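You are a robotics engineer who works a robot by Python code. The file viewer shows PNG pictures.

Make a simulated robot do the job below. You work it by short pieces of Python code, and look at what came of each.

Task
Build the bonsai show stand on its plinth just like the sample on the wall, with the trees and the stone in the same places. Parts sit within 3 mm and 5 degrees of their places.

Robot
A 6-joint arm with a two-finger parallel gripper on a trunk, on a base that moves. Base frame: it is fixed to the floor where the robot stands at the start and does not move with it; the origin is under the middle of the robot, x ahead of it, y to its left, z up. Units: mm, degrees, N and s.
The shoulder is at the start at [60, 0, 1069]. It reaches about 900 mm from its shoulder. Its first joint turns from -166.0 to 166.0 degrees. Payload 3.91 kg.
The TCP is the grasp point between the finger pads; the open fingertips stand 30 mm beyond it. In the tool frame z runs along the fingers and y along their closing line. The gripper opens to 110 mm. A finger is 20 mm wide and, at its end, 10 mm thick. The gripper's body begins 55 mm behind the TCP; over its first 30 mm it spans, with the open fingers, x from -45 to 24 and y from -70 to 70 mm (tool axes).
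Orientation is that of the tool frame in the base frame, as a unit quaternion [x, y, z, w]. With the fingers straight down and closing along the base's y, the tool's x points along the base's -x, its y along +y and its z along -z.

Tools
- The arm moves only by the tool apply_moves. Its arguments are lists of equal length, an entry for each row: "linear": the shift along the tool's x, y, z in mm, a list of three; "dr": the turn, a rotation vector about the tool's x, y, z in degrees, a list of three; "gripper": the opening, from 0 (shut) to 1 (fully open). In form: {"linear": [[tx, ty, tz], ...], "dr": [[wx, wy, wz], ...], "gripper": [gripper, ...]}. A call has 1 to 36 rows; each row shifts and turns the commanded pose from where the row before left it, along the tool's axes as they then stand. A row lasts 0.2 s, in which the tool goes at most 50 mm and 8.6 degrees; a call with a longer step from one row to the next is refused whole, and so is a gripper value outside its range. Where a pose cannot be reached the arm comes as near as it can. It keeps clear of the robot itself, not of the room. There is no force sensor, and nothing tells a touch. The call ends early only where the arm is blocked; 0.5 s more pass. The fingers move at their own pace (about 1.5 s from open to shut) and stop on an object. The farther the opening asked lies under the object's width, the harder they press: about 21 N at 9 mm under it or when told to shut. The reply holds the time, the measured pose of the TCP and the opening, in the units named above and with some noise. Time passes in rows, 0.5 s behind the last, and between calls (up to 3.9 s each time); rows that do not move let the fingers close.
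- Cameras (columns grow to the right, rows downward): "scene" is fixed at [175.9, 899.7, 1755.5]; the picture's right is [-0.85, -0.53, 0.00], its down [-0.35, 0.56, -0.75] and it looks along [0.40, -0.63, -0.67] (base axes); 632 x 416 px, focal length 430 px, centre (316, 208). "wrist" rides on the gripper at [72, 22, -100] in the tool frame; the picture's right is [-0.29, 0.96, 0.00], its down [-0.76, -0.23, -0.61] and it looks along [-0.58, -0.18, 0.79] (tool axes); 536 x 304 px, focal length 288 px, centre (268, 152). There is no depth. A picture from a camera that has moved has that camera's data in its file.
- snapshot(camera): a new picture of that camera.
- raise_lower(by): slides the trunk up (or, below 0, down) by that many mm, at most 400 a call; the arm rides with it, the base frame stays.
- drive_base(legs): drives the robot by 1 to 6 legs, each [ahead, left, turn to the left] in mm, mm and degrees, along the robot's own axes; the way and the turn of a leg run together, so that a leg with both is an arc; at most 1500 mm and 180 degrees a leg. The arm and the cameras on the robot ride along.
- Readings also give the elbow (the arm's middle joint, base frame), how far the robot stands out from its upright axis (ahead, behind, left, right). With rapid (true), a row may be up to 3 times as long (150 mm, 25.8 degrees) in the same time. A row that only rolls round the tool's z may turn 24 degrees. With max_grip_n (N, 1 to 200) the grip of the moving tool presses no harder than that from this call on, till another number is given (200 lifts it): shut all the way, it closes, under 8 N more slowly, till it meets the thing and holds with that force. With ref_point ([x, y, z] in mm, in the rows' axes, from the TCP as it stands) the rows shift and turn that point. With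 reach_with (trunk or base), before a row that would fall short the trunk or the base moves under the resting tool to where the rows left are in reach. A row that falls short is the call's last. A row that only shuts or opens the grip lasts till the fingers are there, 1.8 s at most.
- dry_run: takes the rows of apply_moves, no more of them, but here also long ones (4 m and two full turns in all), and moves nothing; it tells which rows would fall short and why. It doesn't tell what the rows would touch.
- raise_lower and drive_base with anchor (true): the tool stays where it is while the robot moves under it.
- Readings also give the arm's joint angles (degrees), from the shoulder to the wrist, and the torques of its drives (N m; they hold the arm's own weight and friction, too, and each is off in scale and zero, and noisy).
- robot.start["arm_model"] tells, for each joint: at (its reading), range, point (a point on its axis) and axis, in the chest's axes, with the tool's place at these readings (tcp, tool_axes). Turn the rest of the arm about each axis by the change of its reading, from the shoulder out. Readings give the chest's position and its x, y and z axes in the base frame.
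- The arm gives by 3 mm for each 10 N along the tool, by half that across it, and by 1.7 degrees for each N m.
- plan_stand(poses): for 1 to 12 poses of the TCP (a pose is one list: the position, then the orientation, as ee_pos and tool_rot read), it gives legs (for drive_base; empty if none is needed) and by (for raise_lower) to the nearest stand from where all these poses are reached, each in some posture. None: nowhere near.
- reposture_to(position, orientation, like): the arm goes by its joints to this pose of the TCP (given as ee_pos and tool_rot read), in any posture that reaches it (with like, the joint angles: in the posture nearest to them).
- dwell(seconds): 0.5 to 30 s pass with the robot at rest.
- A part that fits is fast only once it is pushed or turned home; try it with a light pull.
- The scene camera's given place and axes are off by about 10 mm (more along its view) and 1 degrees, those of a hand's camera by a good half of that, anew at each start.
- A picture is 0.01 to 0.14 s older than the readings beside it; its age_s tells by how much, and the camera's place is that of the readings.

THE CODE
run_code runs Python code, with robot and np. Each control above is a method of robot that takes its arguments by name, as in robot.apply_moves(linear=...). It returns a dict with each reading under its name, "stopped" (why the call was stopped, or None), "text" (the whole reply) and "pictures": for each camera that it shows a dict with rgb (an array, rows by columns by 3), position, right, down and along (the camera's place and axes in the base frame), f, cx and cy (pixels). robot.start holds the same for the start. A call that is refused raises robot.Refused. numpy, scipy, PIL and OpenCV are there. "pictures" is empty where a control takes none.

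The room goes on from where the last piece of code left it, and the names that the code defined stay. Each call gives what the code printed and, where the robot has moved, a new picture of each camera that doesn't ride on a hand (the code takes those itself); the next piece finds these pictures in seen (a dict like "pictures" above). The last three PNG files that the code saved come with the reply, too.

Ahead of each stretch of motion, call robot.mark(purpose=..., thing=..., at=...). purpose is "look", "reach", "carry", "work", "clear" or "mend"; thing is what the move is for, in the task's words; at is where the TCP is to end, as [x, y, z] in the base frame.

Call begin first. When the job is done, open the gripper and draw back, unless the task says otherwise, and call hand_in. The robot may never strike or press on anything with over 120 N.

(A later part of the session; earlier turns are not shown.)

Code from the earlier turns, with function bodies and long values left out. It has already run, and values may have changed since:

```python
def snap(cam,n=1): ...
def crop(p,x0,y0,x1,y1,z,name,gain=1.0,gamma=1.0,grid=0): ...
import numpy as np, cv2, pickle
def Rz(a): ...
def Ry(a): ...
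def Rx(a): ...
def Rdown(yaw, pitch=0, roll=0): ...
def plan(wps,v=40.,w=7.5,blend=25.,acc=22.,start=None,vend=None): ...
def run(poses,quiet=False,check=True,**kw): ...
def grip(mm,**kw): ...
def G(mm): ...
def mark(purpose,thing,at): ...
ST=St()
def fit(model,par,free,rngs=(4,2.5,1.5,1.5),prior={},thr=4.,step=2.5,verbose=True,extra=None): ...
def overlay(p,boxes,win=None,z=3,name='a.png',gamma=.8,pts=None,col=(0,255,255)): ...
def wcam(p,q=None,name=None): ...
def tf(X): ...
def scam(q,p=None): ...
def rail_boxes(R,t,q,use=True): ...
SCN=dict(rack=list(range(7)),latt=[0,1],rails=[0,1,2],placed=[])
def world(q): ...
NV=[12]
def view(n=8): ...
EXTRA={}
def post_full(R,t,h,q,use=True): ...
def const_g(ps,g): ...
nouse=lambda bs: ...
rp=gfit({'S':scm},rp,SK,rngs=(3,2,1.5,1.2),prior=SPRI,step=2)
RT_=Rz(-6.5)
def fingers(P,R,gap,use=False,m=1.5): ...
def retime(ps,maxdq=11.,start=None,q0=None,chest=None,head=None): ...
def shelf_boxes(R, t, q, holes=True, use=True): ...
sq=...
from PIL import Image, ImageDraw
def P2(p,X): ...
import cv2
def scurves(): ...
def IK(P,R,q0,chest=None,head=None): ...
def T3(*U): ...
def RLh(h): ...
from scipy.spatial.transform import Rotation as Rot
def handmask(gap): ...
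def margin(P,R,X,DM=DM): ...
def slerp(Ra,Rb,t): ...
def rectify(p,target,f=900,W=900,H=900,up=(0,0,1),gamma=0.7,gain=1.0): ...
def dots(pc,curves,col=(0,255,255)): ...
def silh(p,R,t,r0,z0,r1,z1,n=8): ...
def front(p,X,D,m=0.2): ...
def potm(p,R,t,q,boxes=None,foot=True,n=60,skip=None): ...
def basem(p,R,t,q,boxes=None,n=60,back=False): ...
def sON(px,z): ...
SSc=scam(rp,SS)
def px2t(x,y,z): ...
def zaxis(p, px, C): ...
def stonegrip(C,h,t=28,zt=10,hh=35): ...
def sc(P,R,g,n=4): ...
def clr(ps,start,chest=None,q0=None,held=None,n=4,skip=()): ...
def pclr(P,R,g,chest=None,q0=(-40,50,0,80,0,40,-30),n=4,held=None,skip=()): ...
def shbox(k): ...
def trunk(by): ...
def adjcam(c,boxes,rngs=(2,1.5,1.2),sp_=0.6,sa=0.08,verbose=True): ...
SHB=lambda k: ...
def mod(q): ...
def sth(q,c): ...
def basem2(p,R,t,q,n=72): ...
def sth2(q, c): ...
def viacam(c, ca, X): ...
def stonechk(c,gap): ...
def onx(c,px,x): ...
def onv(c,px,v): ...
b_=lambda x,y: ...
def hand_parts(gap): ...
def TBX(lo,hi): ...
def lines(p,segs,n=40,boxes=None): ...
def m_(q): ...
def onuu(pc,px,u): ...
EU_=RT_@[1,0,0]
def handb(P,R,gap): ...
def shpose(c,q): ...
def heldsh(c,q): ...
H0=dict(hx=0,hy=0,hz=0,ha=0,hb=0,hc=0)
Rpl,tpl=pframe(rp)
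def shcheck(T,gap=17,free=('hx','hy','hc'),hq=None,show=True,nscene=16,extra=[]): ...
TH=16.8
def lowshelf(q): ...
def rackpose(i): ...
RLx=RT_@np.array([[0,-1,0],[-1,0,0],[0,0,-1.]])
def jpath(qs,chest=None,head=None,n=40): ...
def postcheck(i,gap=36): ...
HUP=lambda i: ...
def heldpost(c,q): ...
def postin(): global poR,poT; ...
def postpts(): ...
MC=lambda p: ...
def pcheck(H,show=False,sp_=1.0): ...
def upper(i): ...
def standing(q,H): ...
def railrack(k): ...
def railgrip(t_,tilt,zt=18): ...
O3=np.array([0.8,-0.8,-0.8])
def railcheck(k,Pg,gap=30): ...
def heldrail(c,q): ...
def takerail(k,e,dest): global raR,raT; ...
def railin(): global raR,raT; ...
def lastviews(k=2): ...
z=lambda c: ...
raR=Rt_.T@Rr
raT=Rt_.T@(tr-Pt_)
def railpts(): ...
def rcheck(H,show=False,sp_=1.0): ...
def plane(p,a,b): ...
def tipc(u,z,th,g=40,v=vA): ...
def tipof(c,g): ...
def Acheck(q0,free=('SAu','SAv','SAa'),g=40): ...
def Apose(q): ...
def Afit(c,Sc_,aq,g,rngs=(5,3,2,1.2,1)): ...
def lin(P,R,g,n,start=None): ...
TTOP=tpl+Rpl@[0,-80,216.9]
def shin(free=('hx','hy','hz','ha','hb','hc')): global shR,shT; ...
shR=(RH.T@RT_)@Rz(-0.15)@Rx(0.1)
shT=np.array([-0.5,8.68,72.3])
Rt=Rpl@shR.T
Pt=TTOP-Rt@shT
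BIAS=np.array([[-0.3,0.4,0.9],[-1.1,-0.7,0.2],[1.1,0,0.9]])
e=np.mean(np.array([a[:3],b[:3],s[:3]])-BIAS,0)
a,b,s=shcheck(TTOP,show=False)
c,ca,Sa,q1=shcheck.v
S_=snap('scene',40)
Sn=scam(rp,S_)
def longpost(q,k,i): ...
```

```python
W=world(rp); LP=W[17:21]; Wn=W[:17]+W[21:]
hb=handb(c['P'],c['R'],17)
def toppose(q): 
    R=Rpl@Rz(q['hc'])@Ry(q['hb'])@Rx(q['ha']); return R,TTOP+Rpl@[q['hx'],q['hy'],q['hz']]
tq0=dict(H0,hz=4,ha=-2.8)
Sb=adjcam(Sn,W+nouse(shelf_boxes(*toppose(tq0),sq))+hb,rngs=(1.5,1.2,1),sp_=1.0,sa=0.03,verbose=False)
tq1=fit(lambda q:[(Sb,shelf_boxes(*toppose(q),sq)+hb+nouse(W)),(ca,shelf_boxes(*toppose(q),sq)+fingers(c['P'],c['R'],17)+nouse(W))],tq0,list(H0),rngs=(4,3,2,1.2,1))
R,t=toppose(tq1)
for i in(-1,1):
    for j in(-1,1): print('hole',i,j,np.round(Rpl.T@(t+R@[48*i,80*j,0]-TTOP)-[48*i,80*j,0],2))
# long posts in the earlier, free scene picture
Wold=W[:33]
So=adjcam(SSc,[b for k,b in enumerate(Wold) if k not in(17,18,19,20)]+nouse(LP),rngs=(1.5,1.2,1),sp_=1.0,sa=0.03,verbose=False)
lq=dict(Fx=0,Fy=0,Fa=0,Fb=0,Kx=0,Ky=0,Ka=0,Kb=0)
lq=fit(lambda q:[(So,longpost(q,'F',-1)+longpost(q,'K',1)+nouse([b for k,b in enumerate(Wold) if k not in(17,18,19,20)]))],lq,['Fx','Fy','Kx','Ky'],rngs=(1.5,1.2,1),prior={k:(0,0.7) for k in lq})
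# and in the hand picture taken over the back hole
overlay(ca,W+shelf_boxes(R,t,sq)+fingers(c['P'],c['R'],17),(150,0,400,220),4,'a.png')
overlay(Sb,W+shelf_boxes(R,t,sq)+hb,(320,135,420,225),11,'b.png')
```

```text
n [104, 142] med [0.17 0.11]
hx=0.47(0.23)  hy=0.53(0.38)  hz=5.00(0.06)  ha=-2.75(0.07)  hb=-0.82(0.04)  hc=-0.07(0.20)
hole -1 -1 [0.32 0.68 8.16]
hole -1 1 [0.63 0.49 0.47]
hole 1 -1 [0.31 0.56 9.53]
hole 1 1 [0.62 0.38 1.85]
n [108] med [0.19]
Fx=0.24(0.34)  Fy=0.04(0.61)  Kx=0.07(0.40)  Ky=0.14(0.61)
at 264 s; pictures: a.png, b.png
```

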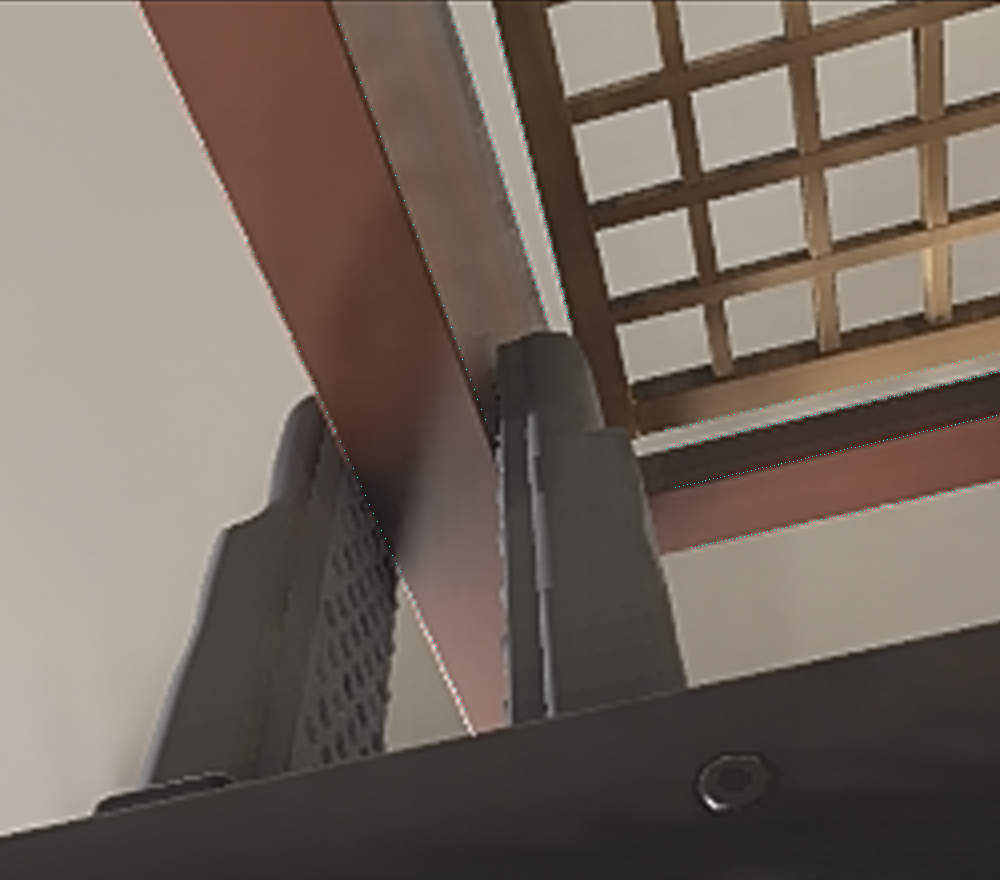

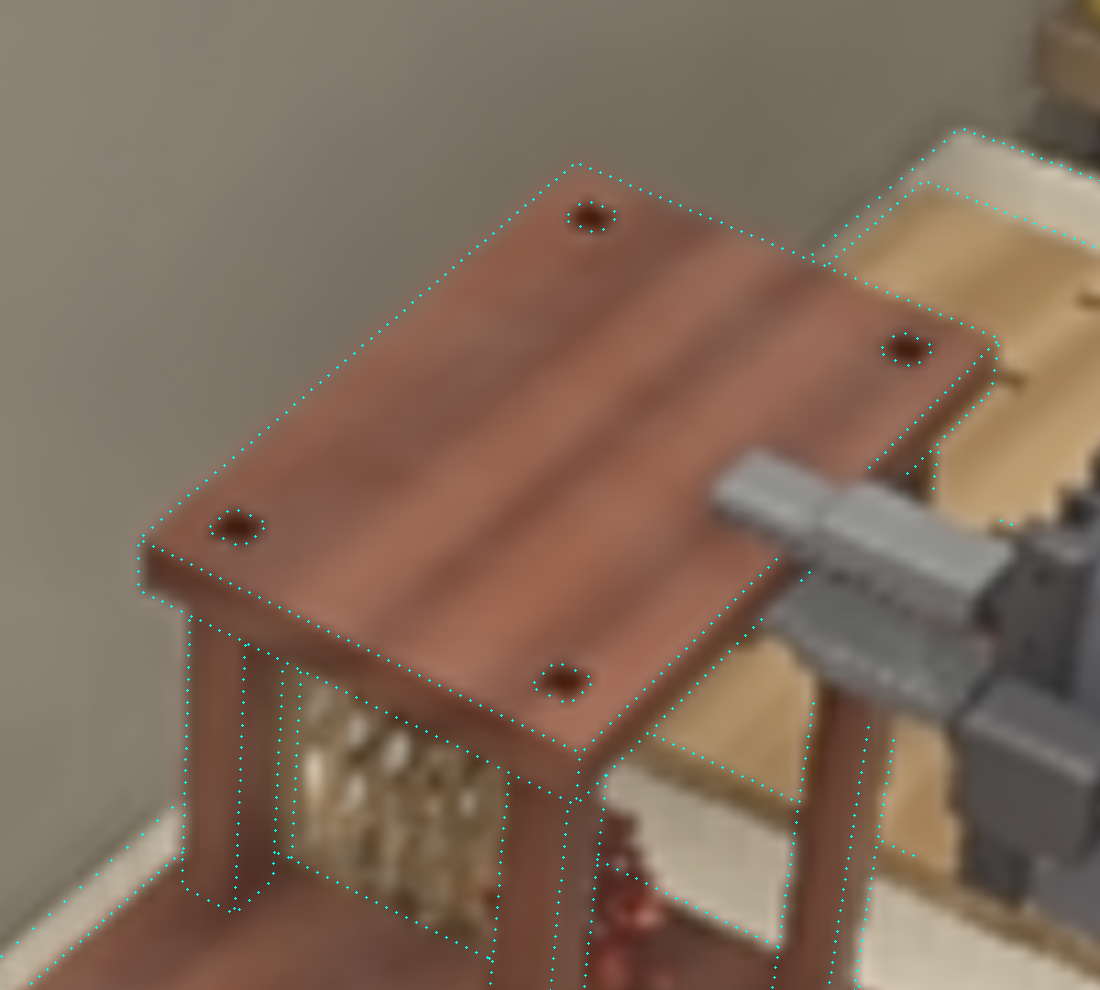

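```python
def topfit(q0,gap=17,show=False):
    n=view(8); c=wcam(n); Sn=scam(rp,snap('scene',20)); hb=handb(c['P'],c['R'],gap); fb=fingers(c['P'],c['R'],gap)
    oth=EXTRA['stone']+EXTRA['redpot']+EXTRA['redcrown']; W=world(rp)
    ca=adjcam(c,W+nouse(shelf_boxes(*toppose(q0),sq))+fb+oth,sp_=1.0,sa=0.1,verbose=False)
    Sb=adjcam(Sn,W+nouse(shelf_boxes(*toppose(q0),sq))+hb+oth,rngs=(1.5,1.2,1),sp_=1.0,sa=0.03,verbose=False)
    best=None
    for q00 in(q0,H0):
        q=fit(lambda q:[(Sb,shelf_boxes(*toppose(q),sq)+hb+nouse(W)),(ca,shelf_boxes(*toppose(q),sq)+fb+nouse(W))],dict(q00),list(H0),rngs=(8,6,4,3,2,1.2,1),verbose=True)
        R,t=toppose(q); print([np.round(Rpl.T@(t+R@[48*i,80*j,0]-TTOP)-[48*i,80*j,0],1).tolist() for j in(-1,1) for i in(-1,1)])
    overlay(ca,W+shelf_boxes(Rpl,TTOP,sq)+fb,(150,0,400,220),4,'a.png'); overlay(Sb,W+shelf_boxes(Rpl,TTOP,sq)+hb,(320,135,420,225),10,'b.png')
    return q
mark('mend','top shelf board',Pt)
P0=ST.Pc.copy()
run([(P0+Rpl@[0,0,3.6],ST.Rc,0),(P0+Rpl@[0,-0.8,3.6],ST.Rc,0),(P0+Rpl@[0,-1.4,3.0],ST.Rc,0)]); print(ST.last['joint torques'])
tq1=topfit(tq1)
```

```text
t 265.0 P [ 492.7    8.8 1039.5] meas-cmd [1.18 0.62 1.53] [-0.67 -0.48 -0.11] gap 17.2 q [ -34.6   37.7    0.   135.1 -138.7   85.2   84.6] stopped None
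[-0.33, -9.35, 0.19, -0.05, 0.02, 0.23, 0.53]
n [105, 140] med [0.15 0.15]
hx=0.10(0.22)  hy=0.71(0.37)  hz=4.80(0.05)  ha=-2.39(0.07)  hb=-0.14(0.04)  hc=0.20(0.19)
[[0.4, 0.6, 8.0], [0.4, 1.0, 8.2], [-0.2, 0.5, 1.3], [-0.2, 0.8, 1.6]]
n [96, 112] med [0.45 0.18]
hx=-0.60(0.28)  hy=-2.41(0.48)  hz=1.67(0.10)  ha=-2.00(0.09)  hb=2.78(0.09)  hc=-1.04(0.27)
[[-1.8, -1.5, 6.8], [-2.0, -3.2, 2.1], [0.8, -1.6, 1.2], [0.6, -3.3, -3.4]]
at 265 s; pictures: scene, a.png, b.png
```

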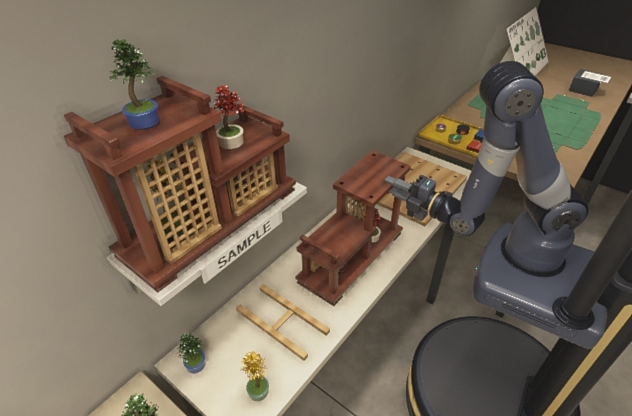

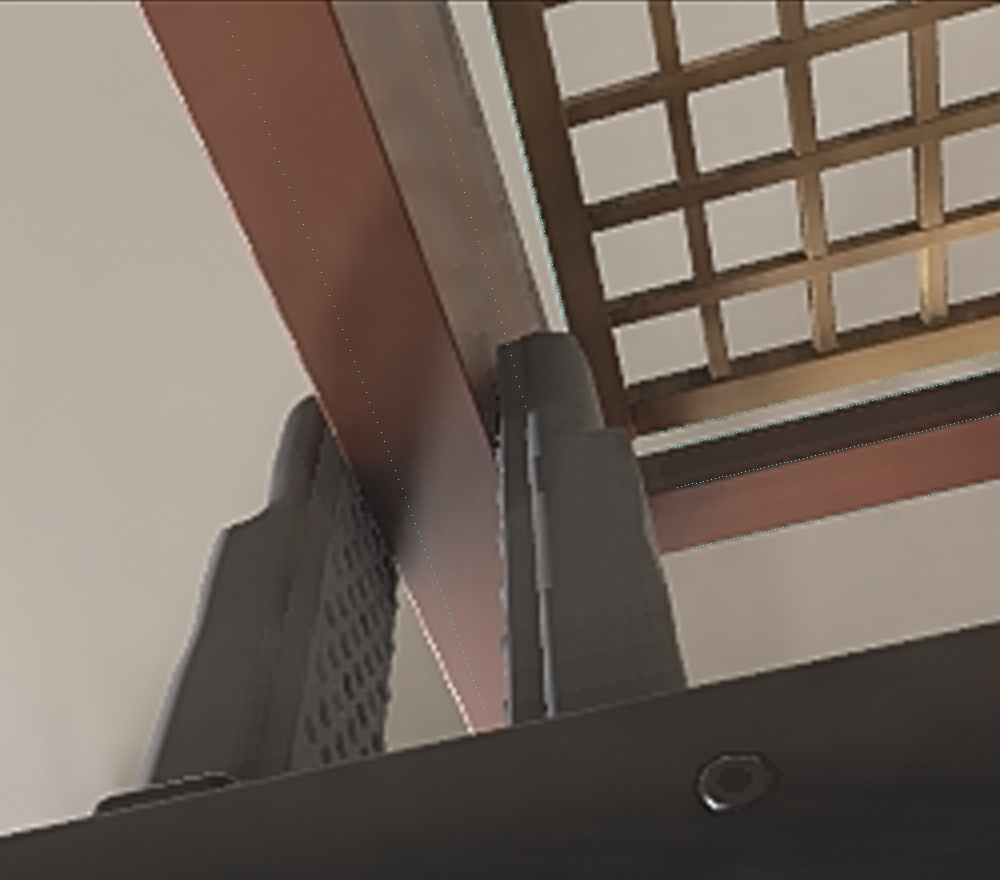

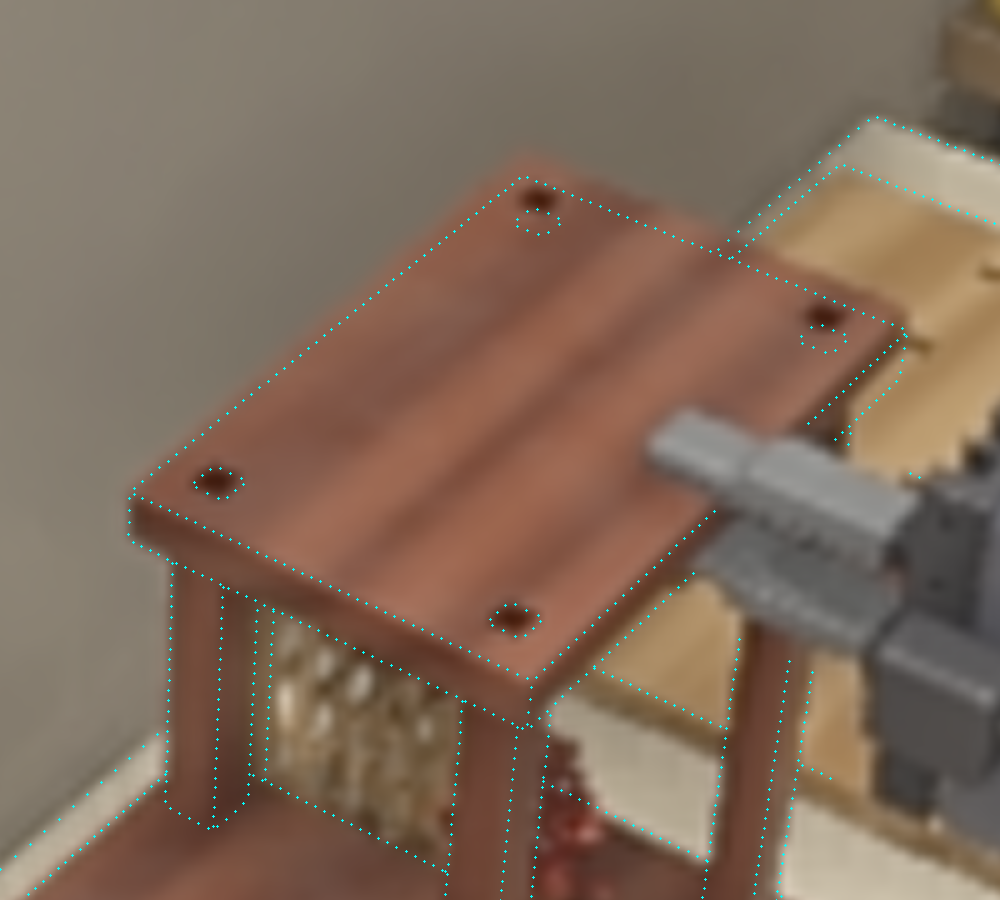

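```python
Wq=[b for k,b in enumerate(Wold) if k not in(17,18,19,20)]
lq=dict(Fx=0,Fy=0,Fa=0,Fb=0,Kx=0,Ky=0,Ka=0,Kb=0)
lq2=fit(lambda q:[(So,longpost(q,'F',-1)+longpost(q,'K',1)+nouse(Wq))],lq,list(lq),rngs=(1.5,1.2,1),prior={k:(0,0.5 if k[1] in'xy' else 1) for k in lq})
for i in range(20,NV[0]):
    try: cc=wcam('w%d'%i)
    except Exception: continue
    o=[]
    for nm,u in(('F',96),('K',192)):
        vis=[]
        for z_ in(815,920,1026):
            X=T3(u,493,z_); d=(X-cc['position'])@cc['along']
            if d>20:
                uv=P2(cc,X)[0]
                if 3<uv[0]<533 and 3<uv[1]<300 and not cc['mask'][int(uv[1]),int(uv[0])]: vis.append((z_,int(np.linalg.norm(X-cc['position']))))
        if vis: o.append((nm,vis))
    if o: print(i,np.round(tf(cc['P'])),o)
```

```text
n [109] med [0.19]
Fx=0.04(0.38)  Fy=-0.02(0.47)  Fa=-0.04(0.53)  Fb=0.12(0.27)  Kx=0.10(0.42)  Ky=0.09(0.47)  Ka=-0.09(0.59)  Kb=-0.09(0.33)
20 [ 94. 499. 931.] [('F', [(920, 142)]), ('K', [(920, 186)])]
21 [ 96. 500. 920.] [('F', [(920, 135)]), ('K', [(920, 179)])]
22 [ 97. 499. 918.] [('F', [(920, 133)]), ('K', [(920, 178)])]
31 [190. 654. 885.] [('K', [(815, 266)])]
32 [190. 653. 873.] [('K', [(815, 258)])]
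40 [ 95. 652. 889.] [('F', [(815, 267)])]
41 [ 95. 653. 875.] [('F', [(815, 259)])]
42 [ 263.  300. 1060.] [('F', [(815, 451)]), ('K', [(815, 435)])]
44 [ 250.  296. 1062.] [('F', [(815, 462)]), ('K', [(815, 445)])]
53 [115. 571. 855.] [('F', [(815, 176)])]
54 [114. 572. 844.] [('F', [(815, 165)])]
65 [131. 733. 863.] [('K', [(815, 335)])]
66 [130. 734. 855.] [('K', [(815, 333)])]
67 [131. 734. 853.] [('K', [(815, 332)])]
92 [ 98. 369. 885.] [('K', [(815, 264)])]
at 265 s; pictures: none, as the robot has not moved
```

```python
RtA=Rt.copy()
Rr=Rpl@Rx(-2.8)@Rpl.T@RtA
P1=ST.Pc+Rpl@[0.3,0,3.7]
run(lin(P1,Rr,0,2)); print(ST.last['joint torques'])
def topfit(q0,gap=17,pics=False):
    n=view(8); c=wcam(n); Sn=scam(rp,snap('scene',20)); hb=handb(c['P'],c['R'],gap); fb=fingers(c['P'],c['R'],gap)
    oth=EXTRA['stone']+EXTRA['redpot']+EXTRA['redcrown']; W=world(rp)
    ca=adjcam(c,W+nouse(shelf_boxes(*toppose(q0),sq))+fb+oth,sp_=1.0,sa=0.1,verbose=False)
    Sb=adjcam(Sn,W+nouse(shelf_boxes(*toppose(q0),sq))+hb+oth,rngs=(1.5,1.2,1),sp_=1.0,sa=0.03,verbose=False)
    q=fit(lambda q:[(Sb,shelf_boxes(*toppose(q),sq)+hb+nouse(W)),(ca,shelf_boxes(*toppose(q),sq)+fb+nouse(W))],dict(q0),list(H0),rngs=(4,3,2,1.2,1),verbose=True)
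    R,t=toppose(q); print('holes',[np.round(Rpl.T@(t+R@[48*i,80*j,0]-TTOP)-[48*i,80*j,0],1).tolist() for j in(-1,1) for i in(-1,1)])
    X=c['P']+c['R']@shT; print('reading',np.round(Rpl.T@(X-TTOP)-BIAS[0],2),'hand cam',np.round(Rpl.T@(viacam(c,ca,X)-TTOP)-BIAS[1],2),'hand turn',np.round(np.degrees(Rot.from_matrix(Rpl.T@c['R']@shR).as_rotvec()),2))
    if pics: overlay(ca,W+shelf_boxes(Rpl,TTOP,sq)+fb,(150,0,400,220),4,'a.png'); overlay(Sb,W+shelf_boxes(Rpl,TTOP,sq)+hb,(320,135,420,225),10,'b.png')
    return q
tq1=topfit(dict(H0,hz=6.3,ha=-2.8))
```

```text
t 265.9 P [ 493.1    7.  1040.6] meas-cmd [ 1.28 -1.14 -1.07] [ 0.2  -0.01  0.01] gap 16.7 q [ -34.3   36.7    0.   135.4 -138.9   83.9   82.2] stopped None
[-0.48, -11.74, 0.16, -1.48, -0.04, 2.18, -0.11]
n [103, 138] med [0.19 0.12]
hx=0.41(0.24)  hy=-0.46(0.38)  hz=5.21(0.05)  ha=-2.50(0.07)  hb=0.35(0.04)  hc=0.16(0.21)
holes [[0.7, -0.5, 9.0], [0.7, -0.2, 8.4], [0.2, -0.7, 2.0], [0.2, -0.4, 1.4]]
reading [-0.38 -0.09  5.05] hand cam [-0.91 -0.42  4.55] hand turn [-2.51  0.05  0.13]
at 266 s; pictures: scene
```

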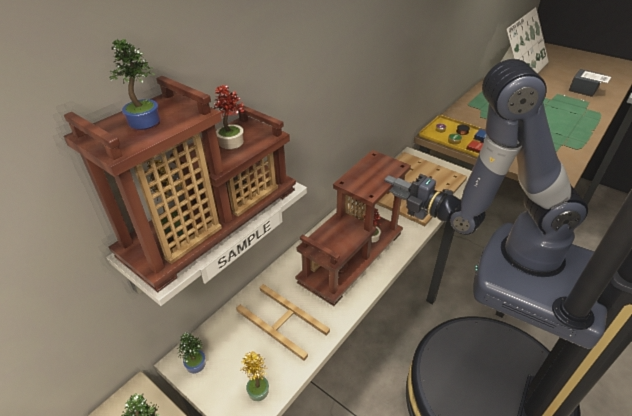

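```python
mark('work','top shelf board',Pt)
P2_=ST.Pc+Rpl@[0.4,0,0]; P2_[2]=1035.6
run(lin(P2_,RtA,0,4)); print(ST.last['joint torques'])
tq1=topfit(dict(H0,hz=2,ha=-1),pics=True)
```

```text
t 267.4 P [ 492.6    6.6 1036. ] meas-cmd [ 0.38 -1.5   0.4 ] [-0.08 -0.06  0.01] gap 16.7 q [ -34.3   38.2    0.   135.1 -139.    85.    85.5] stopped None
[-0.3, -10.95, -0.26, -0.88, -0.11, 1.71, -0.05]
n [102, 110] med [0.17 0.12]
hx=1.01(0.24)  hy=-0.30(0.39)  hz=0.21(0.08)  ha=0.27(0.07)  hb=0.69(0.08)  hc=-0.17(0.21)
holes [[0.8, -0.2, 0.4], [0.8, -0.4, -0.7], [1.3, -0.2, 1.2], [1.3, -0.4, 0.0]]
reading [-0.42  0.36  0.44] hand cam [-0.09  0.23  0.06] hand turn [ 0.03 -0.05  0.09]
at 267 s; pictures: scene, a.png, b.png
```

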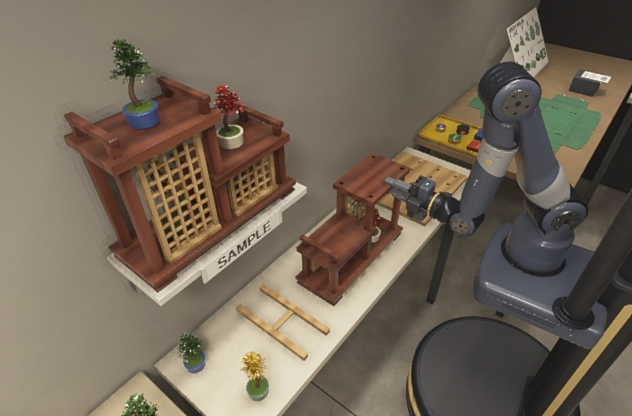

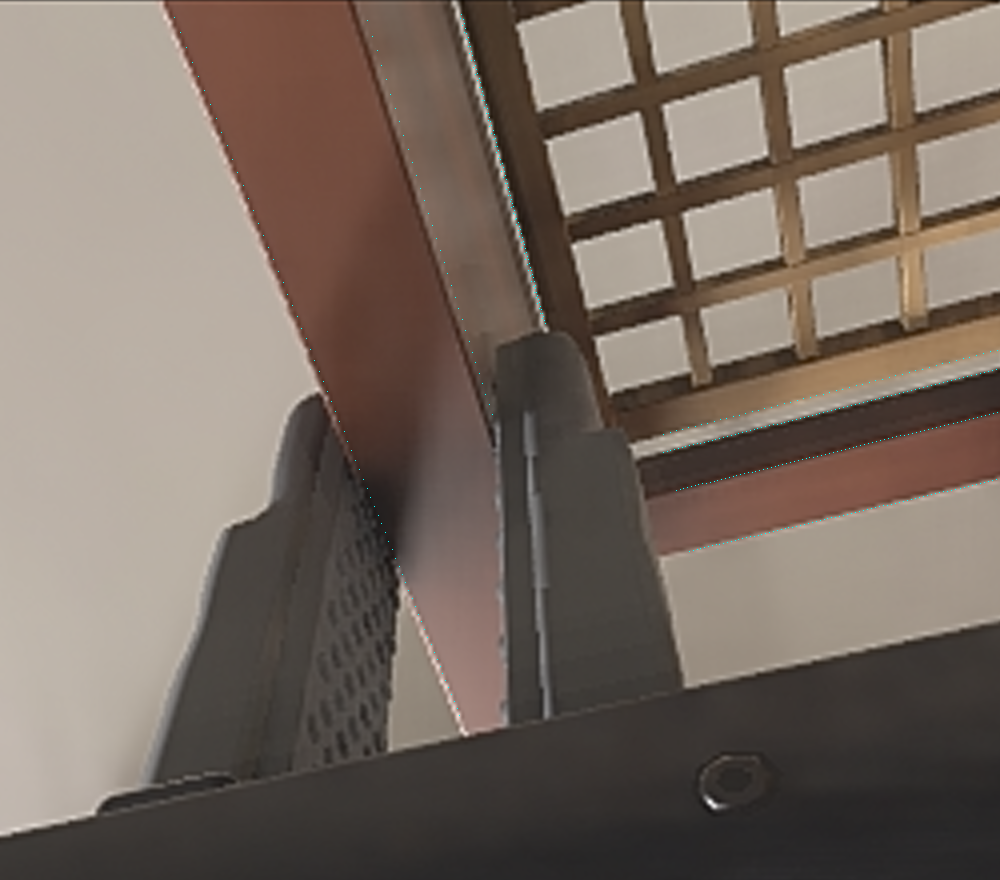

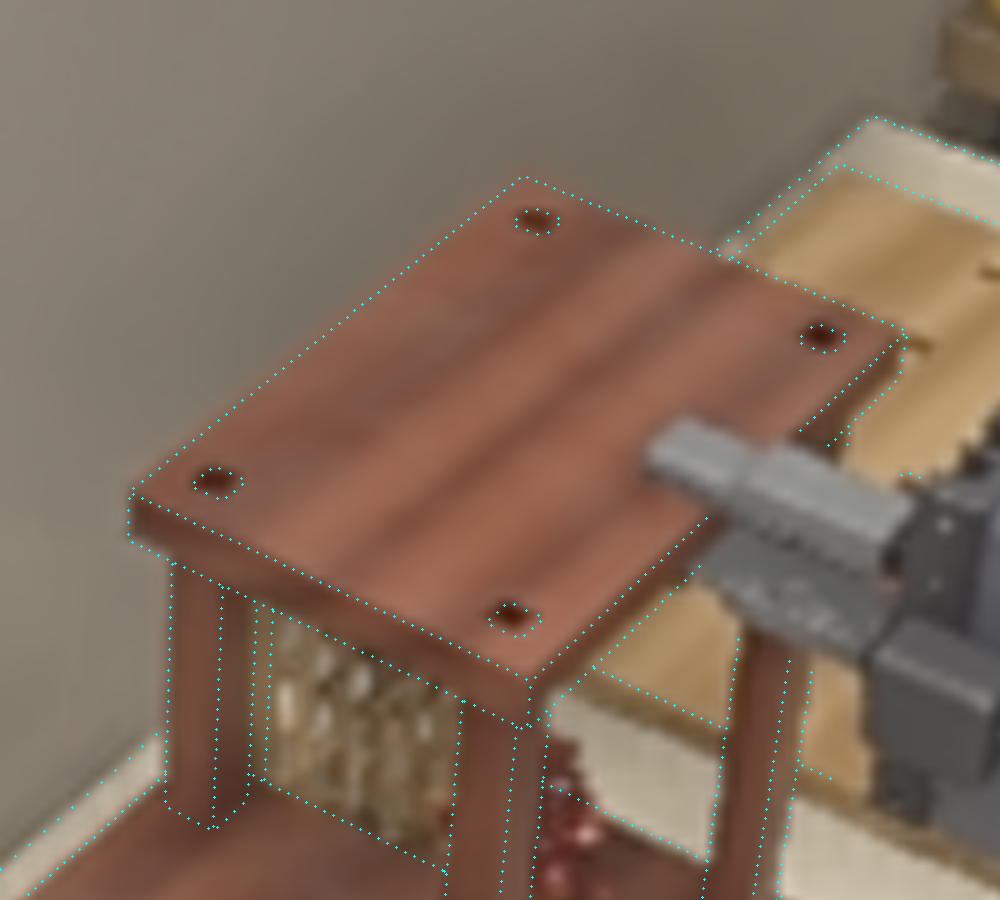

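```python
def topshelf(q): return shelf_boxes(Rpl,TTOP,sq)
SCN['placed'].append(topshelf)
def jl(ps,q0=None,chest=None):
    q=ST.q.copy() if q0 is None else np.array(q0,float); L=[]
    for p in ps: q=IK(p[0],p[1],q,chest)[0]; L.append(np.round(q[[0,3,4,5,6]]).astype(int).tolist())
    return L
Pg,RG=railgrip(railrack(1)[1],12)
P0=ST.Pc.copy(); R0=ST.Rc.copy()
Rm=Rdown(0)
for mid in[[(T3(15,545,1020),slerp(R0,RLx,0.45)),(T3(5,480,985),slerp(slerp(R0,RLx,0.97),RG,0.25)),(T3(25,370,930),RG)],
           [(T3(15,550,1025),slerp(R0,RG,0.35)),(T3(5,500,1000),slerp(R0,RG,0.8)),(T3(25,380,935),RG)]]:
    wps=[(P0-36*EU_,R0,G(34),22)]+[(p,R,G(34)) for p,R in mid]+[(Pg+RT_@[-12,0,60]-O3,RG,G(34),28),(Pg-O3,RG,G(34),12)]
    ps=const_g(plan(wps,start=(P0,R0,G(34)),blend=25),G(34))
    print(len(ps),clr(ps,(P0,R0,G(34)),n=5)); print(jl(ps))
```

```text
32 7 row 0/32 (finger, part@143,573,1034) | 10 row 31/32 (finger, part@100,321,821) | 13 row 31/32 (finger, part@165,229,787) | 15 row 30/32 (finger, part@100,273,821) | 20 row 14/32 (body, part@143,573,1034) | q min [ -42.    4.  107. -136.   17.  -59.    0.] max [ 25.  44. 141.  13.  89.  88.   0.] maxstep [ 4.  8.  4. 25. 12. 24.]
[[-37, 137, -136, 87, 87], [-41, 139, -133, 89, 88], [-42, 141, -131, 80, 85], [-40, 141, -130, 68, 80], [-38, 141, -127, 56, 73], [-35, 140, -122, 43, 63], [-31, 138, -111, 33, 49], [-28, 136, -94, 25, 31], [-24, 133, -72, 21, 9], [-19, 131, -47, 21, -15], [-15, 128, -27, 25, -34], [-11, 125, -14, 30, -47], [-7, 123, -6, 36, -54], [-3, 120, 0, 42, -59], [0, 119, 2, 43, -58], [3, 120, 2, 41, -53], [5, 120, 3, 38, -49], [8, 121, 4, 36, -45], [10, 121, 4, 34, -40], [13, 121, 5, 32, -36], [15, 122, 5, 30, -31], [17, 122, 6, 28, -26], [19, 122, 6, 26, -21], [21, 120, 7, 25, -21], [23, 116, 8, 25, -23], [25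, 112, 9, 25, -25], [25, 110, 9, 24, -26], [25, 109, 10, 23, -27], [25, 109, 10, 21, -28], [25, 108, 11, 20, -28], [25, 108, 12, 18, -29], [25, 107, 13, 17, -30]]
27 7 row 0/27 (finger, part@143,573,1034) | 10 row 26/27 (finger, part@100,321,821) | 13 row 26/27 (finger, part@165,229,787) | 15 row 25/27 (finger, part@100,273,821) | 30 row 26/27 (finger, table) | q min [ -47.    7.  107. -136.   17.  -30.    0.] max [ 25.  44. 139.  13.  89.  90.   0.] maxstep [11.  5.  4. 15.  6. 19.]
[[-37, 137, -136, 87, 87], [-41, 139, -133, 89, 88], [-44, 139, -126, 84, 89], [-46, 138, -120, 78, 90], [-47, 138, -114, 72, 89], [-47, 137, -108, 66, 87], [-46, 135, -101, 61, 85], [-45, 134, -95, 57, 83], [-42, 133, -89, 52, 80], [-39, 132, -82, 47, 76], [-35, 131, -75, 43, 71], [-31, 130, -67, 40, 65], [-27, 129, -57, 36, 57], [-22, 128, -45, 34, 48], [-14, 127, -35, 31, 36], [-3, 127, -22, 26, 20], [8, 125, -8, 24, 1], [17, 122, 4, 26, -14], [20, 119, 7, 25, -19], [23, 115, 8, 25, -23], [24, 112, 9, 25, -25], [25, 110, 9, 24, -26], [25, 109, 10, 23, -27], [25, 109, 10, 21, -28], [25, 108, 11, 20, -28], [25, 108, 12, 18, -29], [25, 107, 13, 17, -30]]
at 267 s; pictures: none, as the robot has not moved
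```

```python
ps=const_g(retime(ps,maxdq=14,start=(P0,R0,G(34))),G(34)); print(len(ps))
mark('clear','top shelf board',P0-36*EU_)
grip(34)
mark('reach','rail',Pg)
run(ps)
c,ca,e=railcheck(1,Pg,34)
Sn=scam(rp,snap('scene',20)); overlay(Sn,world(rp),(290,140,470,310),6,'a.png')
```

```text
28
t 268.5 P [ 494.6    6.1 1035.5] meas-cmd [ 2.38 -2.   -0.1 ] [-0.07  0.06 -0.11] gap 33.7 q [ -34.3   38.4    0.   135.1 -139.    85.1   85.6] stopped None
t 275.1 P [ 491.8 -245.6  838.9] meas-cmd [ 1.06  0.44 -1.41] [0.1  0.04 0.05] gap 33.7 q [ 24.4  44.3   0.  107.2  12.7  17.5 -29.6] stopped None
TCP - wanted (u,v,z): reading [ 1.15  1.06 -0.46] camera [ 1.4   1.21 -0.13]
at 275 s; pictures: scene, a.png
```

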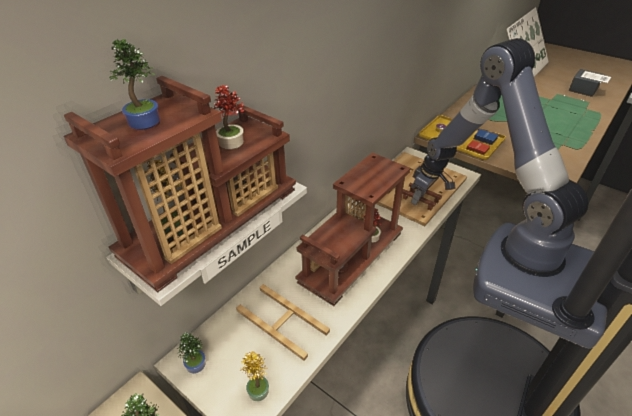

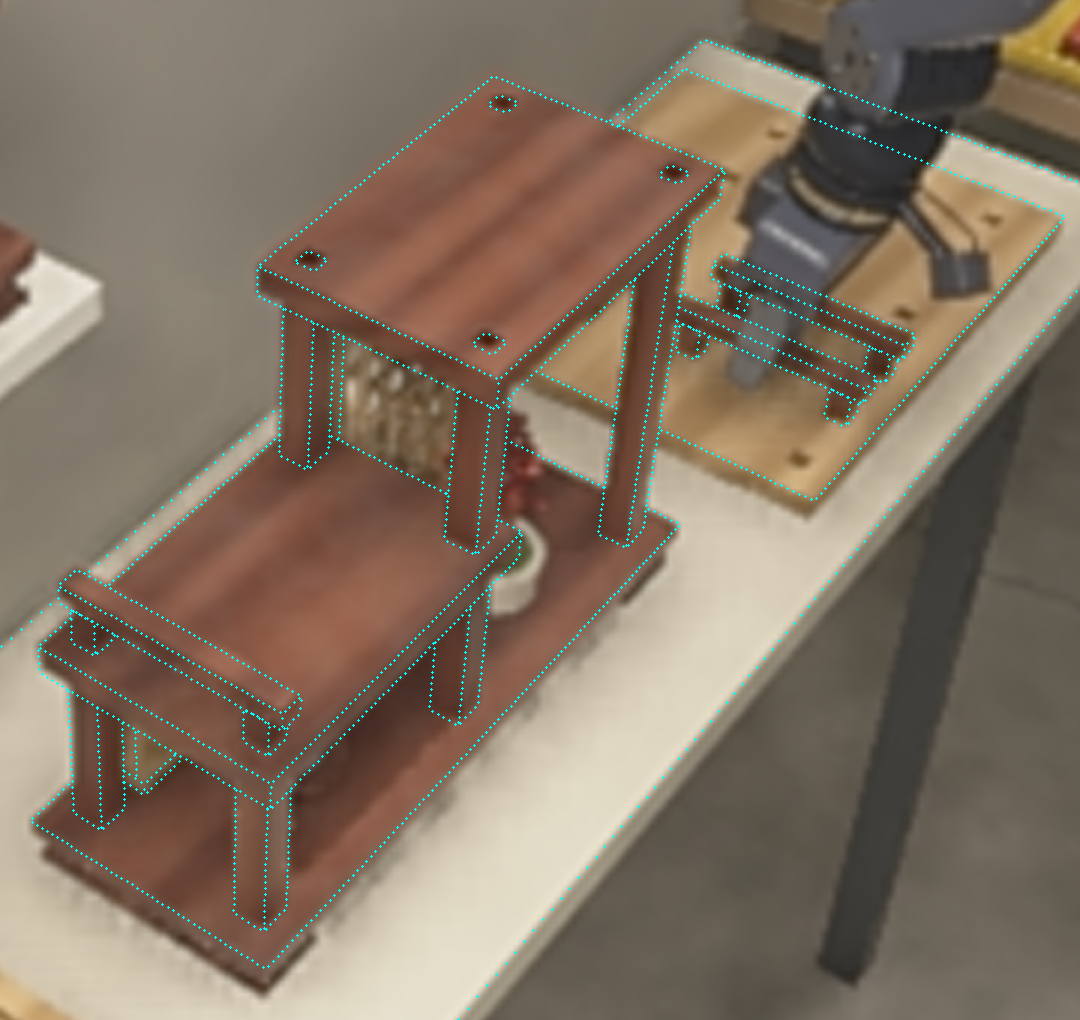

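```python
def railin():
    n=view(8); va,vb=lastviews()
    a=va['rgb'][2:60,195:235].astype(float); b=vb['rgb'][2:60,195:235].astype(float)
    z=lambda c:cv2.resize(c['rgb'][0:70,175:265].astype(np.uint8),None,fx=6,fy=6,interpolation=cv2.INTER_CUBIC)
    Image.fromarray(np.hstack([z(va),z(vb)])).save('b.png'); print('gap',ST.gap)
RTOP=lambda j:TTOP+Rpl@[0,80*j,TH]
H=RTOP(1)
takerail(1,e,railgrip(H,12)[0])
Rt=Rpl@raR.T; Pt=H-Rt@raT; print(tf(Pt),np.degrees(Rot.from_matrix(Rt.T@ST.Rc).magnitude()))
wps=[(T3(108,360,1070),Rt,0),(T3(128,470,1135),Rt,0),(Pt+RT_@[-2,-25,42],Rt,0,30),(Pt+[-0.6,0.3,14],Rt,0,13)]
ps=const_g(plan(wps,blend=25),0); s=clr(ps,None,held=railpts(),n=5); print(len(ps),s)
```

```text
t 276.0 P [ 491.7 -247.4  840. ] meas-cmd [ 1.06 -0.52 -0.31] [0.22 0.14 0.07] gap 12.8 q [ 24.7  44.3   0.  107.1  12.8  17.7 -29.9] stopped None
gripped [ 6.75  0.01 43.46]
t 277.4 P [ 494.4 -245.7  884.8] meas-cmd [ 3.76  1.18 -0.51] [0.1  0.04 0.05] gap 12.8 q [ 24.5  37.3   0.  107.    9.1  24.6 -25.8] stopped None
gap 12.8
[ 141.6   653.22 1086.71] 0.2176680358182488
18 6 row 17/18 (held, part@143,573,1034) | 20 row 17/18 (held, part@191,653,1027) | 20 row 17/18 (held, part@95,653,1027) | 23 row 17/18 (held, part@191,653,975) | 23 row 17/18 (held, part@95,653,975) | q min [-23.  14.  78.  -6.  26. -24.   0.] max [ 24.  35. 107.   8.  69.  31.   0.] maxstep [5. 5. 3. 2. 7. 6.]
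at 277 s; pictures: scene, b.png
```

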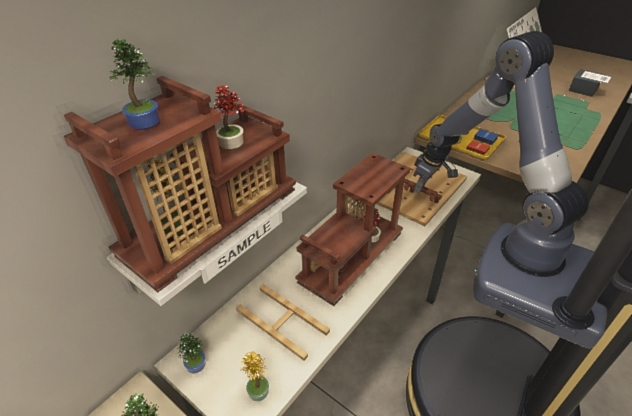

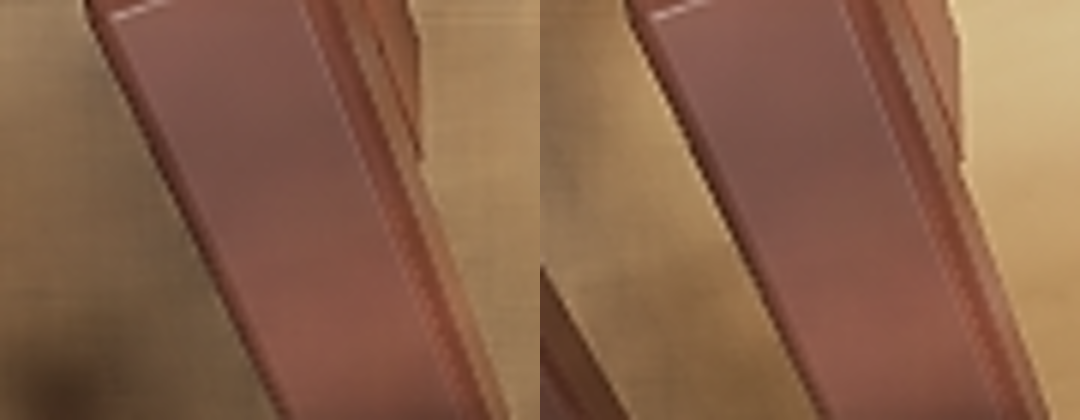

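```python
run(ps); assert ST.gap>12
def rcheck(H,show=False,sp_=1.2):
    n=view(8); c=wcam(n); R=c['R']@raR; t=c['P']+c['R']@raT
    hb=nouse(rail_boxes(R,t,rp))+fingers(c['P'],c['R'],ST.gap)
    W=world(rp); top=[b for b in W if b['c'][2]>1030]; low=[b for b in W if b['c'][2]<=1030]
    out=[]
    for bx in(W,top+nouse(low)):
        ca=adjcam(c,bx+hb+EXTRA['redcrown'],sp_=sp_,sa=0.1,verbose=show)
        t2=viacam(c,ca,t); R2=MC(ca)@MC(c).T@R; out.append(Rpl.T@(t2-H))
    rot=np.degrees(Rot.from_matrix(Rpl.T@R2).as_rotvec())
    print('reading',np.round(Rpl.T@(t-H),2),'camera all',np.round(out[0],2),'top only',np.round(out[1],2),'turn',np.round(rot,2))
    rcheck.v=(c,ca,R2,t2); return (out[0]+out[1])/2
e=rcheck(H,True); c,ca,R2,t2=rcheck.v
overlay(ca,world(rp)+rail_boxes(R2,t2,rp)+fingers(c['P'],c['R'],13),None,2.4,'a.png')
```

```text
t 282.2 P [ 572.5   78.6 1100.5] meas-cmd [ 0.21  0.06 -0.21] [-0.05  0.    0.07] gap 12.8 q [-22.4  25.5   0.   78.2  -6.2  65.9  30.9] stopped None
n [389] med [0.19]
cx_=-0.04(0.14)  cy_=-0.36(0.12)  cz_=-0.99(0.10)  ca=0.01(0.02)  cb=-0.13(0.03)  cc=0.08(0.02)
n [221] med [0.14]
cx_=0.46(0.26)  cy_=-0.44(0.23)  cz_=-0.57(0.31)  ca=0.04(0.07)  cb=0.04(0.07)  cc=0.11(0.07)
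reading [-0.18 -0.14 13.87] camera all [ 0.16 -0.31 13.07] top only [ 0.27 -0.27 13.21] turn [-0.03 -0.06  0.24]
at 282 s; pictures: scene, a.png
```

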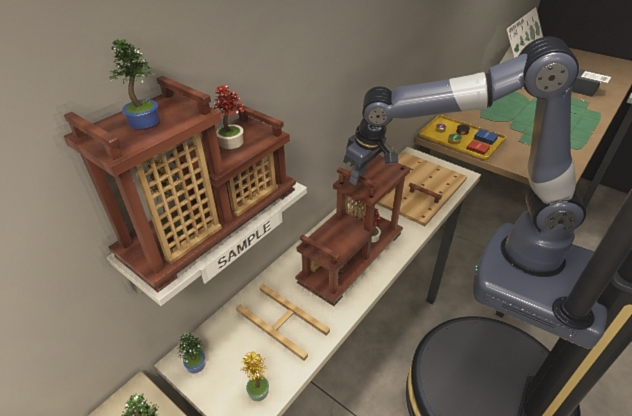

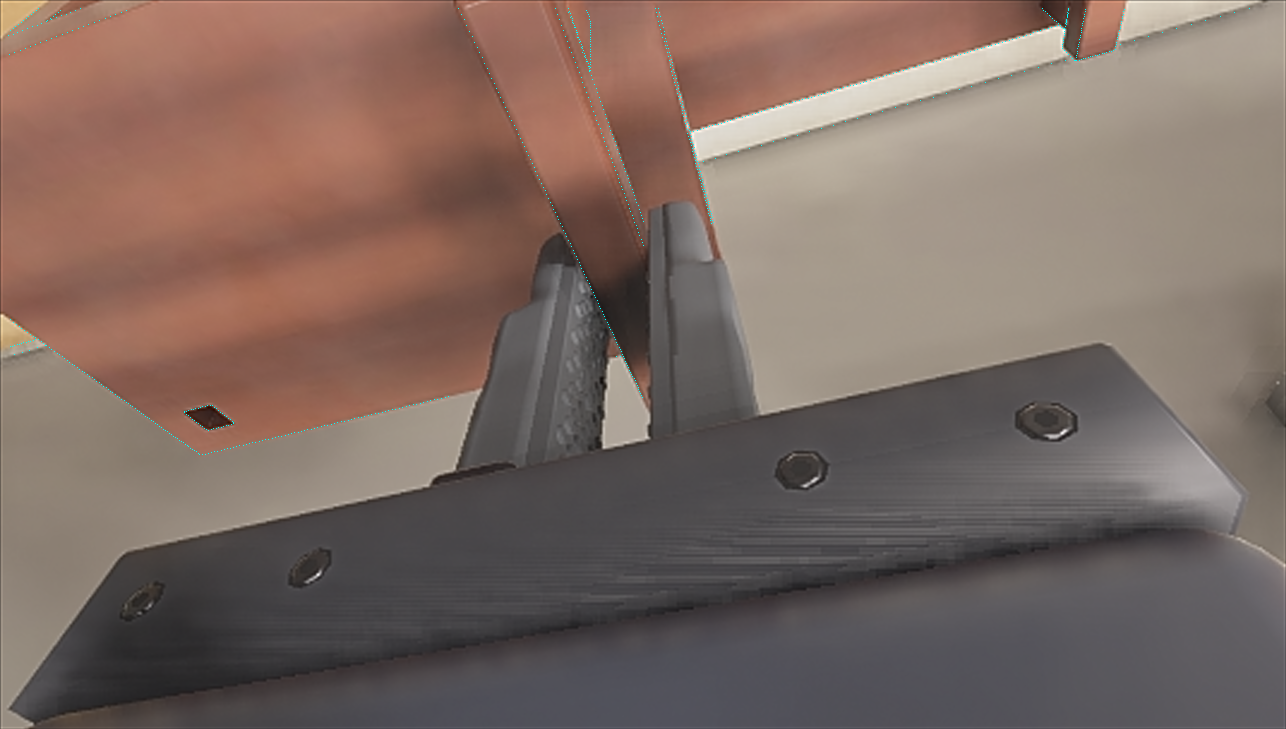

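```python
mark('work','rail',Pt)
d=Rpl@[-0.5*e[0],-0.5*e[1],0]
run(const_g(plan([(ST.Pc+d+[0,0,-3],ST.Rc,0,3.5),(ST.Pc+d+[0,0,-e[2]-1.0],ST.Rc,0,3.5)],blend=1),0))
e=rcheck(H); print(ST.last['joint torques'])
va,vb=lastviews(); Image.fromarray(np.hstack([z(va),z(vb)])).save('a.png')
```

```text
t 283.3 P [ 574.7   79.2 1088.3] meas-cmd [2.5  0.5  1.73] [-0.04 -0.11 -0.04] gap 12.8 q [-22.3  26.2   0.   79.4  -6.2  63.9  31.2] stopped None
reading [1.46 0.41 1.23] camera all [ 0.79  0.28 -0.11] top only [0.79 0.32 0.31] turn [ 0.06 -0.09  0.11]
[-0.23, -12.03, 0.1, -6.14, -0.17, 0.02, -0.05]
at 283 s; pictures: scene, a.png
```

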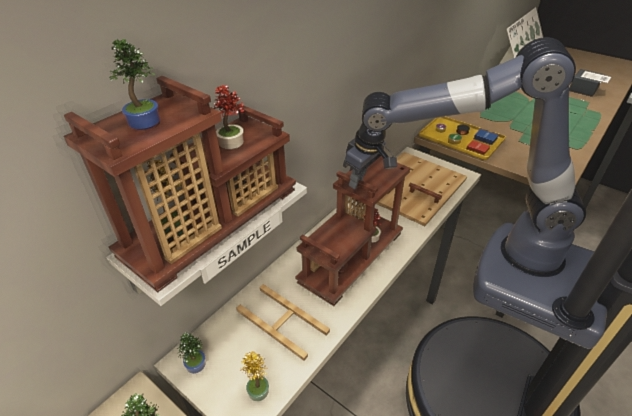

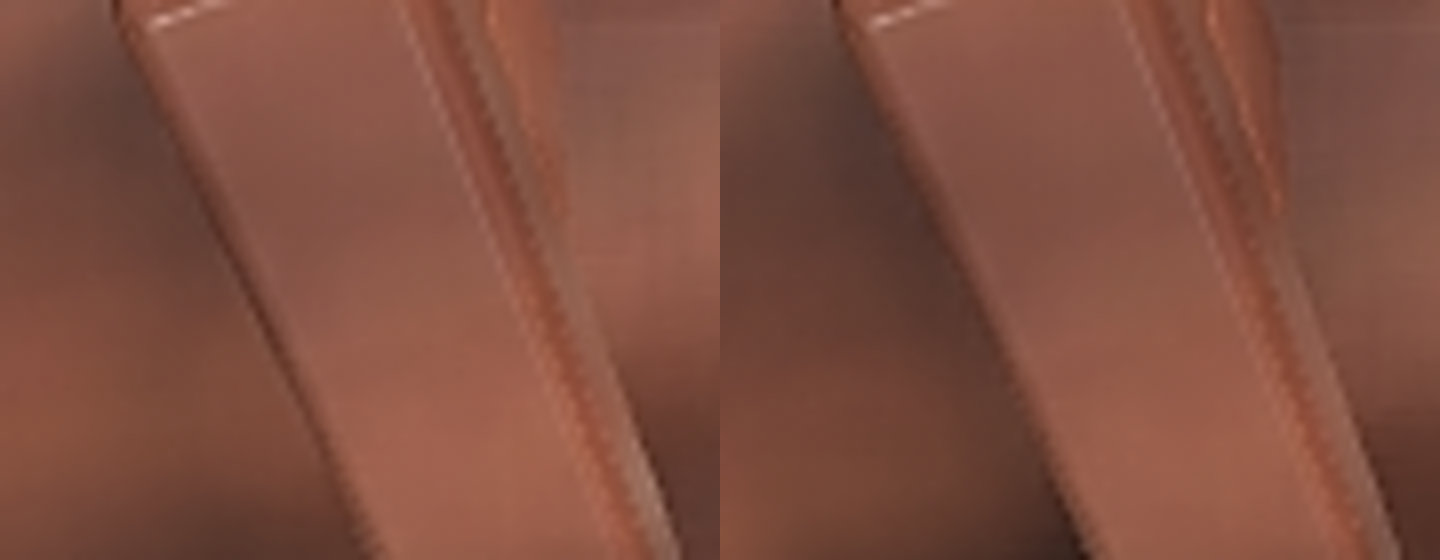

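```python
SCN['placed'].append(lambda q:rail_boxes(Rpl,RTOP(1),q))
Pg,RG=railgrip(railrack(0)[1],12)
P0=ST.Pc.copy(); R0=ST.Rc.copy(); O4=np.array([1.2,-0.4,-1.0])
wps=[(P0-40*R0[:,2],R0,G(32),20),(T3(115,450,1118),RG,G(32)),(T3(92,310,1000),RG,G(32)),(Pg+RT_@[-8,0,55]-O4,RG,G(32),28),(Pg-O4,RG,G(32),12)]
ps=const_g(plan(wps,start=(P0,R0,G(32)),blend=20),G(32)); s=clr(ps,(P0,R0,G(32)),n=5); print(len(ps),s)
mark('clear','rail',P0-40*R0[:,2])
grip(32)
mark('reach','rail',Pg)
run(ps)
c,ca,e=railcheck(0,Pg,32)
```

```text
22 9 row 0/22 (finger, part@143,653,1068) | 9 row 21/22 (finger, part@100,273,821) | 13 row 21/22 (finger, part@165,229,787) | 16 row 0/22 (finger, part@143,573,1034) | 30 row 21/22 (finger, table) | q min [-23.  13.  78.  -6.  20. -38.   0.] max [ 32.  46. 105.  15.  69.  31.   0.] maxstep [6. 4. 4. 2. 4. 6.]
t 284.1 P [ 572.4   77.8 1086.4] meas-cmd [ 0.2  -0.9  -0.17] [-0.04  0.   -0.04] gap 32.0 q [-22.4  26.3   0.   79.6  -6.3  63.7  31.3] stopped None
t 289.5 P [ 486.3 -294.6  840. ] meas-cmd [ 1.4  -0.53 -0.51] [ 0.12  0.15 -0.06] gap 32.0 q [ 31.5  45.6   0.  103.9  14.9  20.4 -38.4] stopped None
TCP - wanted (u,v,z): reading [ 0.75 -0.53  0.05] camera [ 0.18 -0.55 -0.52]
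at 290 s; pictures: scene
```

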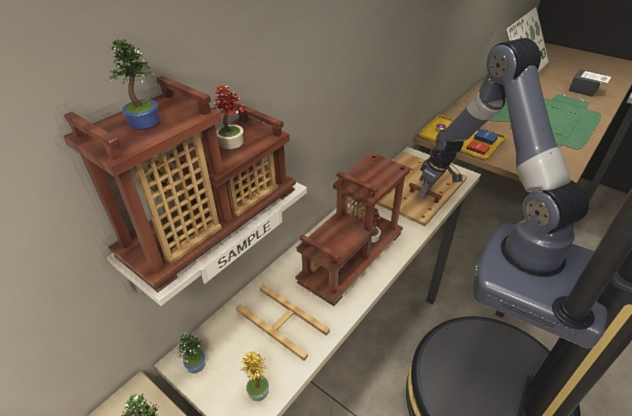

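```python
H=RTOP(-1)
takerail(0,e,railgrip(H,12)[0])
Rt=Rpl@raR.T; Pt=H-Rt@raT; print(tf(Pt),np.degrees(Rot.from_matrix(Rt.T@ST.Rc).magnitude()))
wps=[(T3(112,335,1070),Rt,0),(Pt+RT_@[-5,-45,48],Rt,0,32),(Pt+[-0.6,0.3,14],Rt,0,13)]
ps=const_g(plan(wps,blend=22),0); s=clr(ps,None,held=railpts(),n=5); print(len(ps),s)
assert int(s.split()[0])>=5
run(ps); assert ST.gap>12
e=rcheck(H,True); c,ca,R2,t2=rcheck.v
overlay(ca,world(rp)+rail_boxes(R2,t2,rp)+fingers(c['P'],c['R'],13),None,2.4,'a.png')
```

```text
t 290.3 P [ 486.8 -294.6  839.6] meas-cmd [ 1.9  -0.53 -0.91] [ 0.12  0.15 -0.06] gap 13.3 q [ 31.5  45.7   0.  103.7  14.8  20.4 -38.3] stopped None
gripped [ 5.66  0.02 42.39]
t 291.8 P [ 485.9 -296.   885.5] meas-cmd [ 1.   -1.93 -0.01] [ 0.12  0.15 -0.06] gap 13.2 q [ 31.6  38.6   0.  103.9  11.3  27.1 -34.6] stopped None
gap 13.2
[ 140.49  493.25 1085.45] 0.2880279762325258
15 6 row 14/15 (held, part@143,573,1034) | 19 row 14/15 (held, part@191,492,1027) | 19 row 14/15 (held, part@95,493,1027) | 23 row 14/15 (held, part@191,492,917) | 23 row 14/15 (held, part@95,493,917) | q min [ -2.  15.  87.  -2.  28. -33.   0.] max [ 31.  37. 104.  10.  66.   9.   0.] maxstep [4. 5. 3. 2. 6. 5.]
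t 295.2 P [ 555.8  -82.7 1098.1] meas-cmd [ 2.44 -2.39 -1.35] [ 0.   -0.09 -0.16] gap 13.2 q [-1.5 18.2  0.  88.5 -1.8 61.5  8.9] stopped None
n [327] med [0.11]
cx_=0.16(0.39)  cy_=0.28(0.42)  cz_=-1.24(0.23)  ca=0.02(0.04)  cb=-0.00(0.05)  cc=0.09(0.04)
n [100] med [0.09]
cx_=-0.94(0.83)  cy_=0.24(0.66)  cz_=-0.12(0.74)  ca=-0.07(0.07)  cb=0.01(0.09)  cc=0.09(0.07)
reading [ 2.77 -2.34 12.25] camera all [ 2.94 -1.87 11.01] top only [ 1.85 -2.23 12.16] turn [-0.1  -0.2  -0.06]
at 295 s; pictures: scene, b.png, a.png
```

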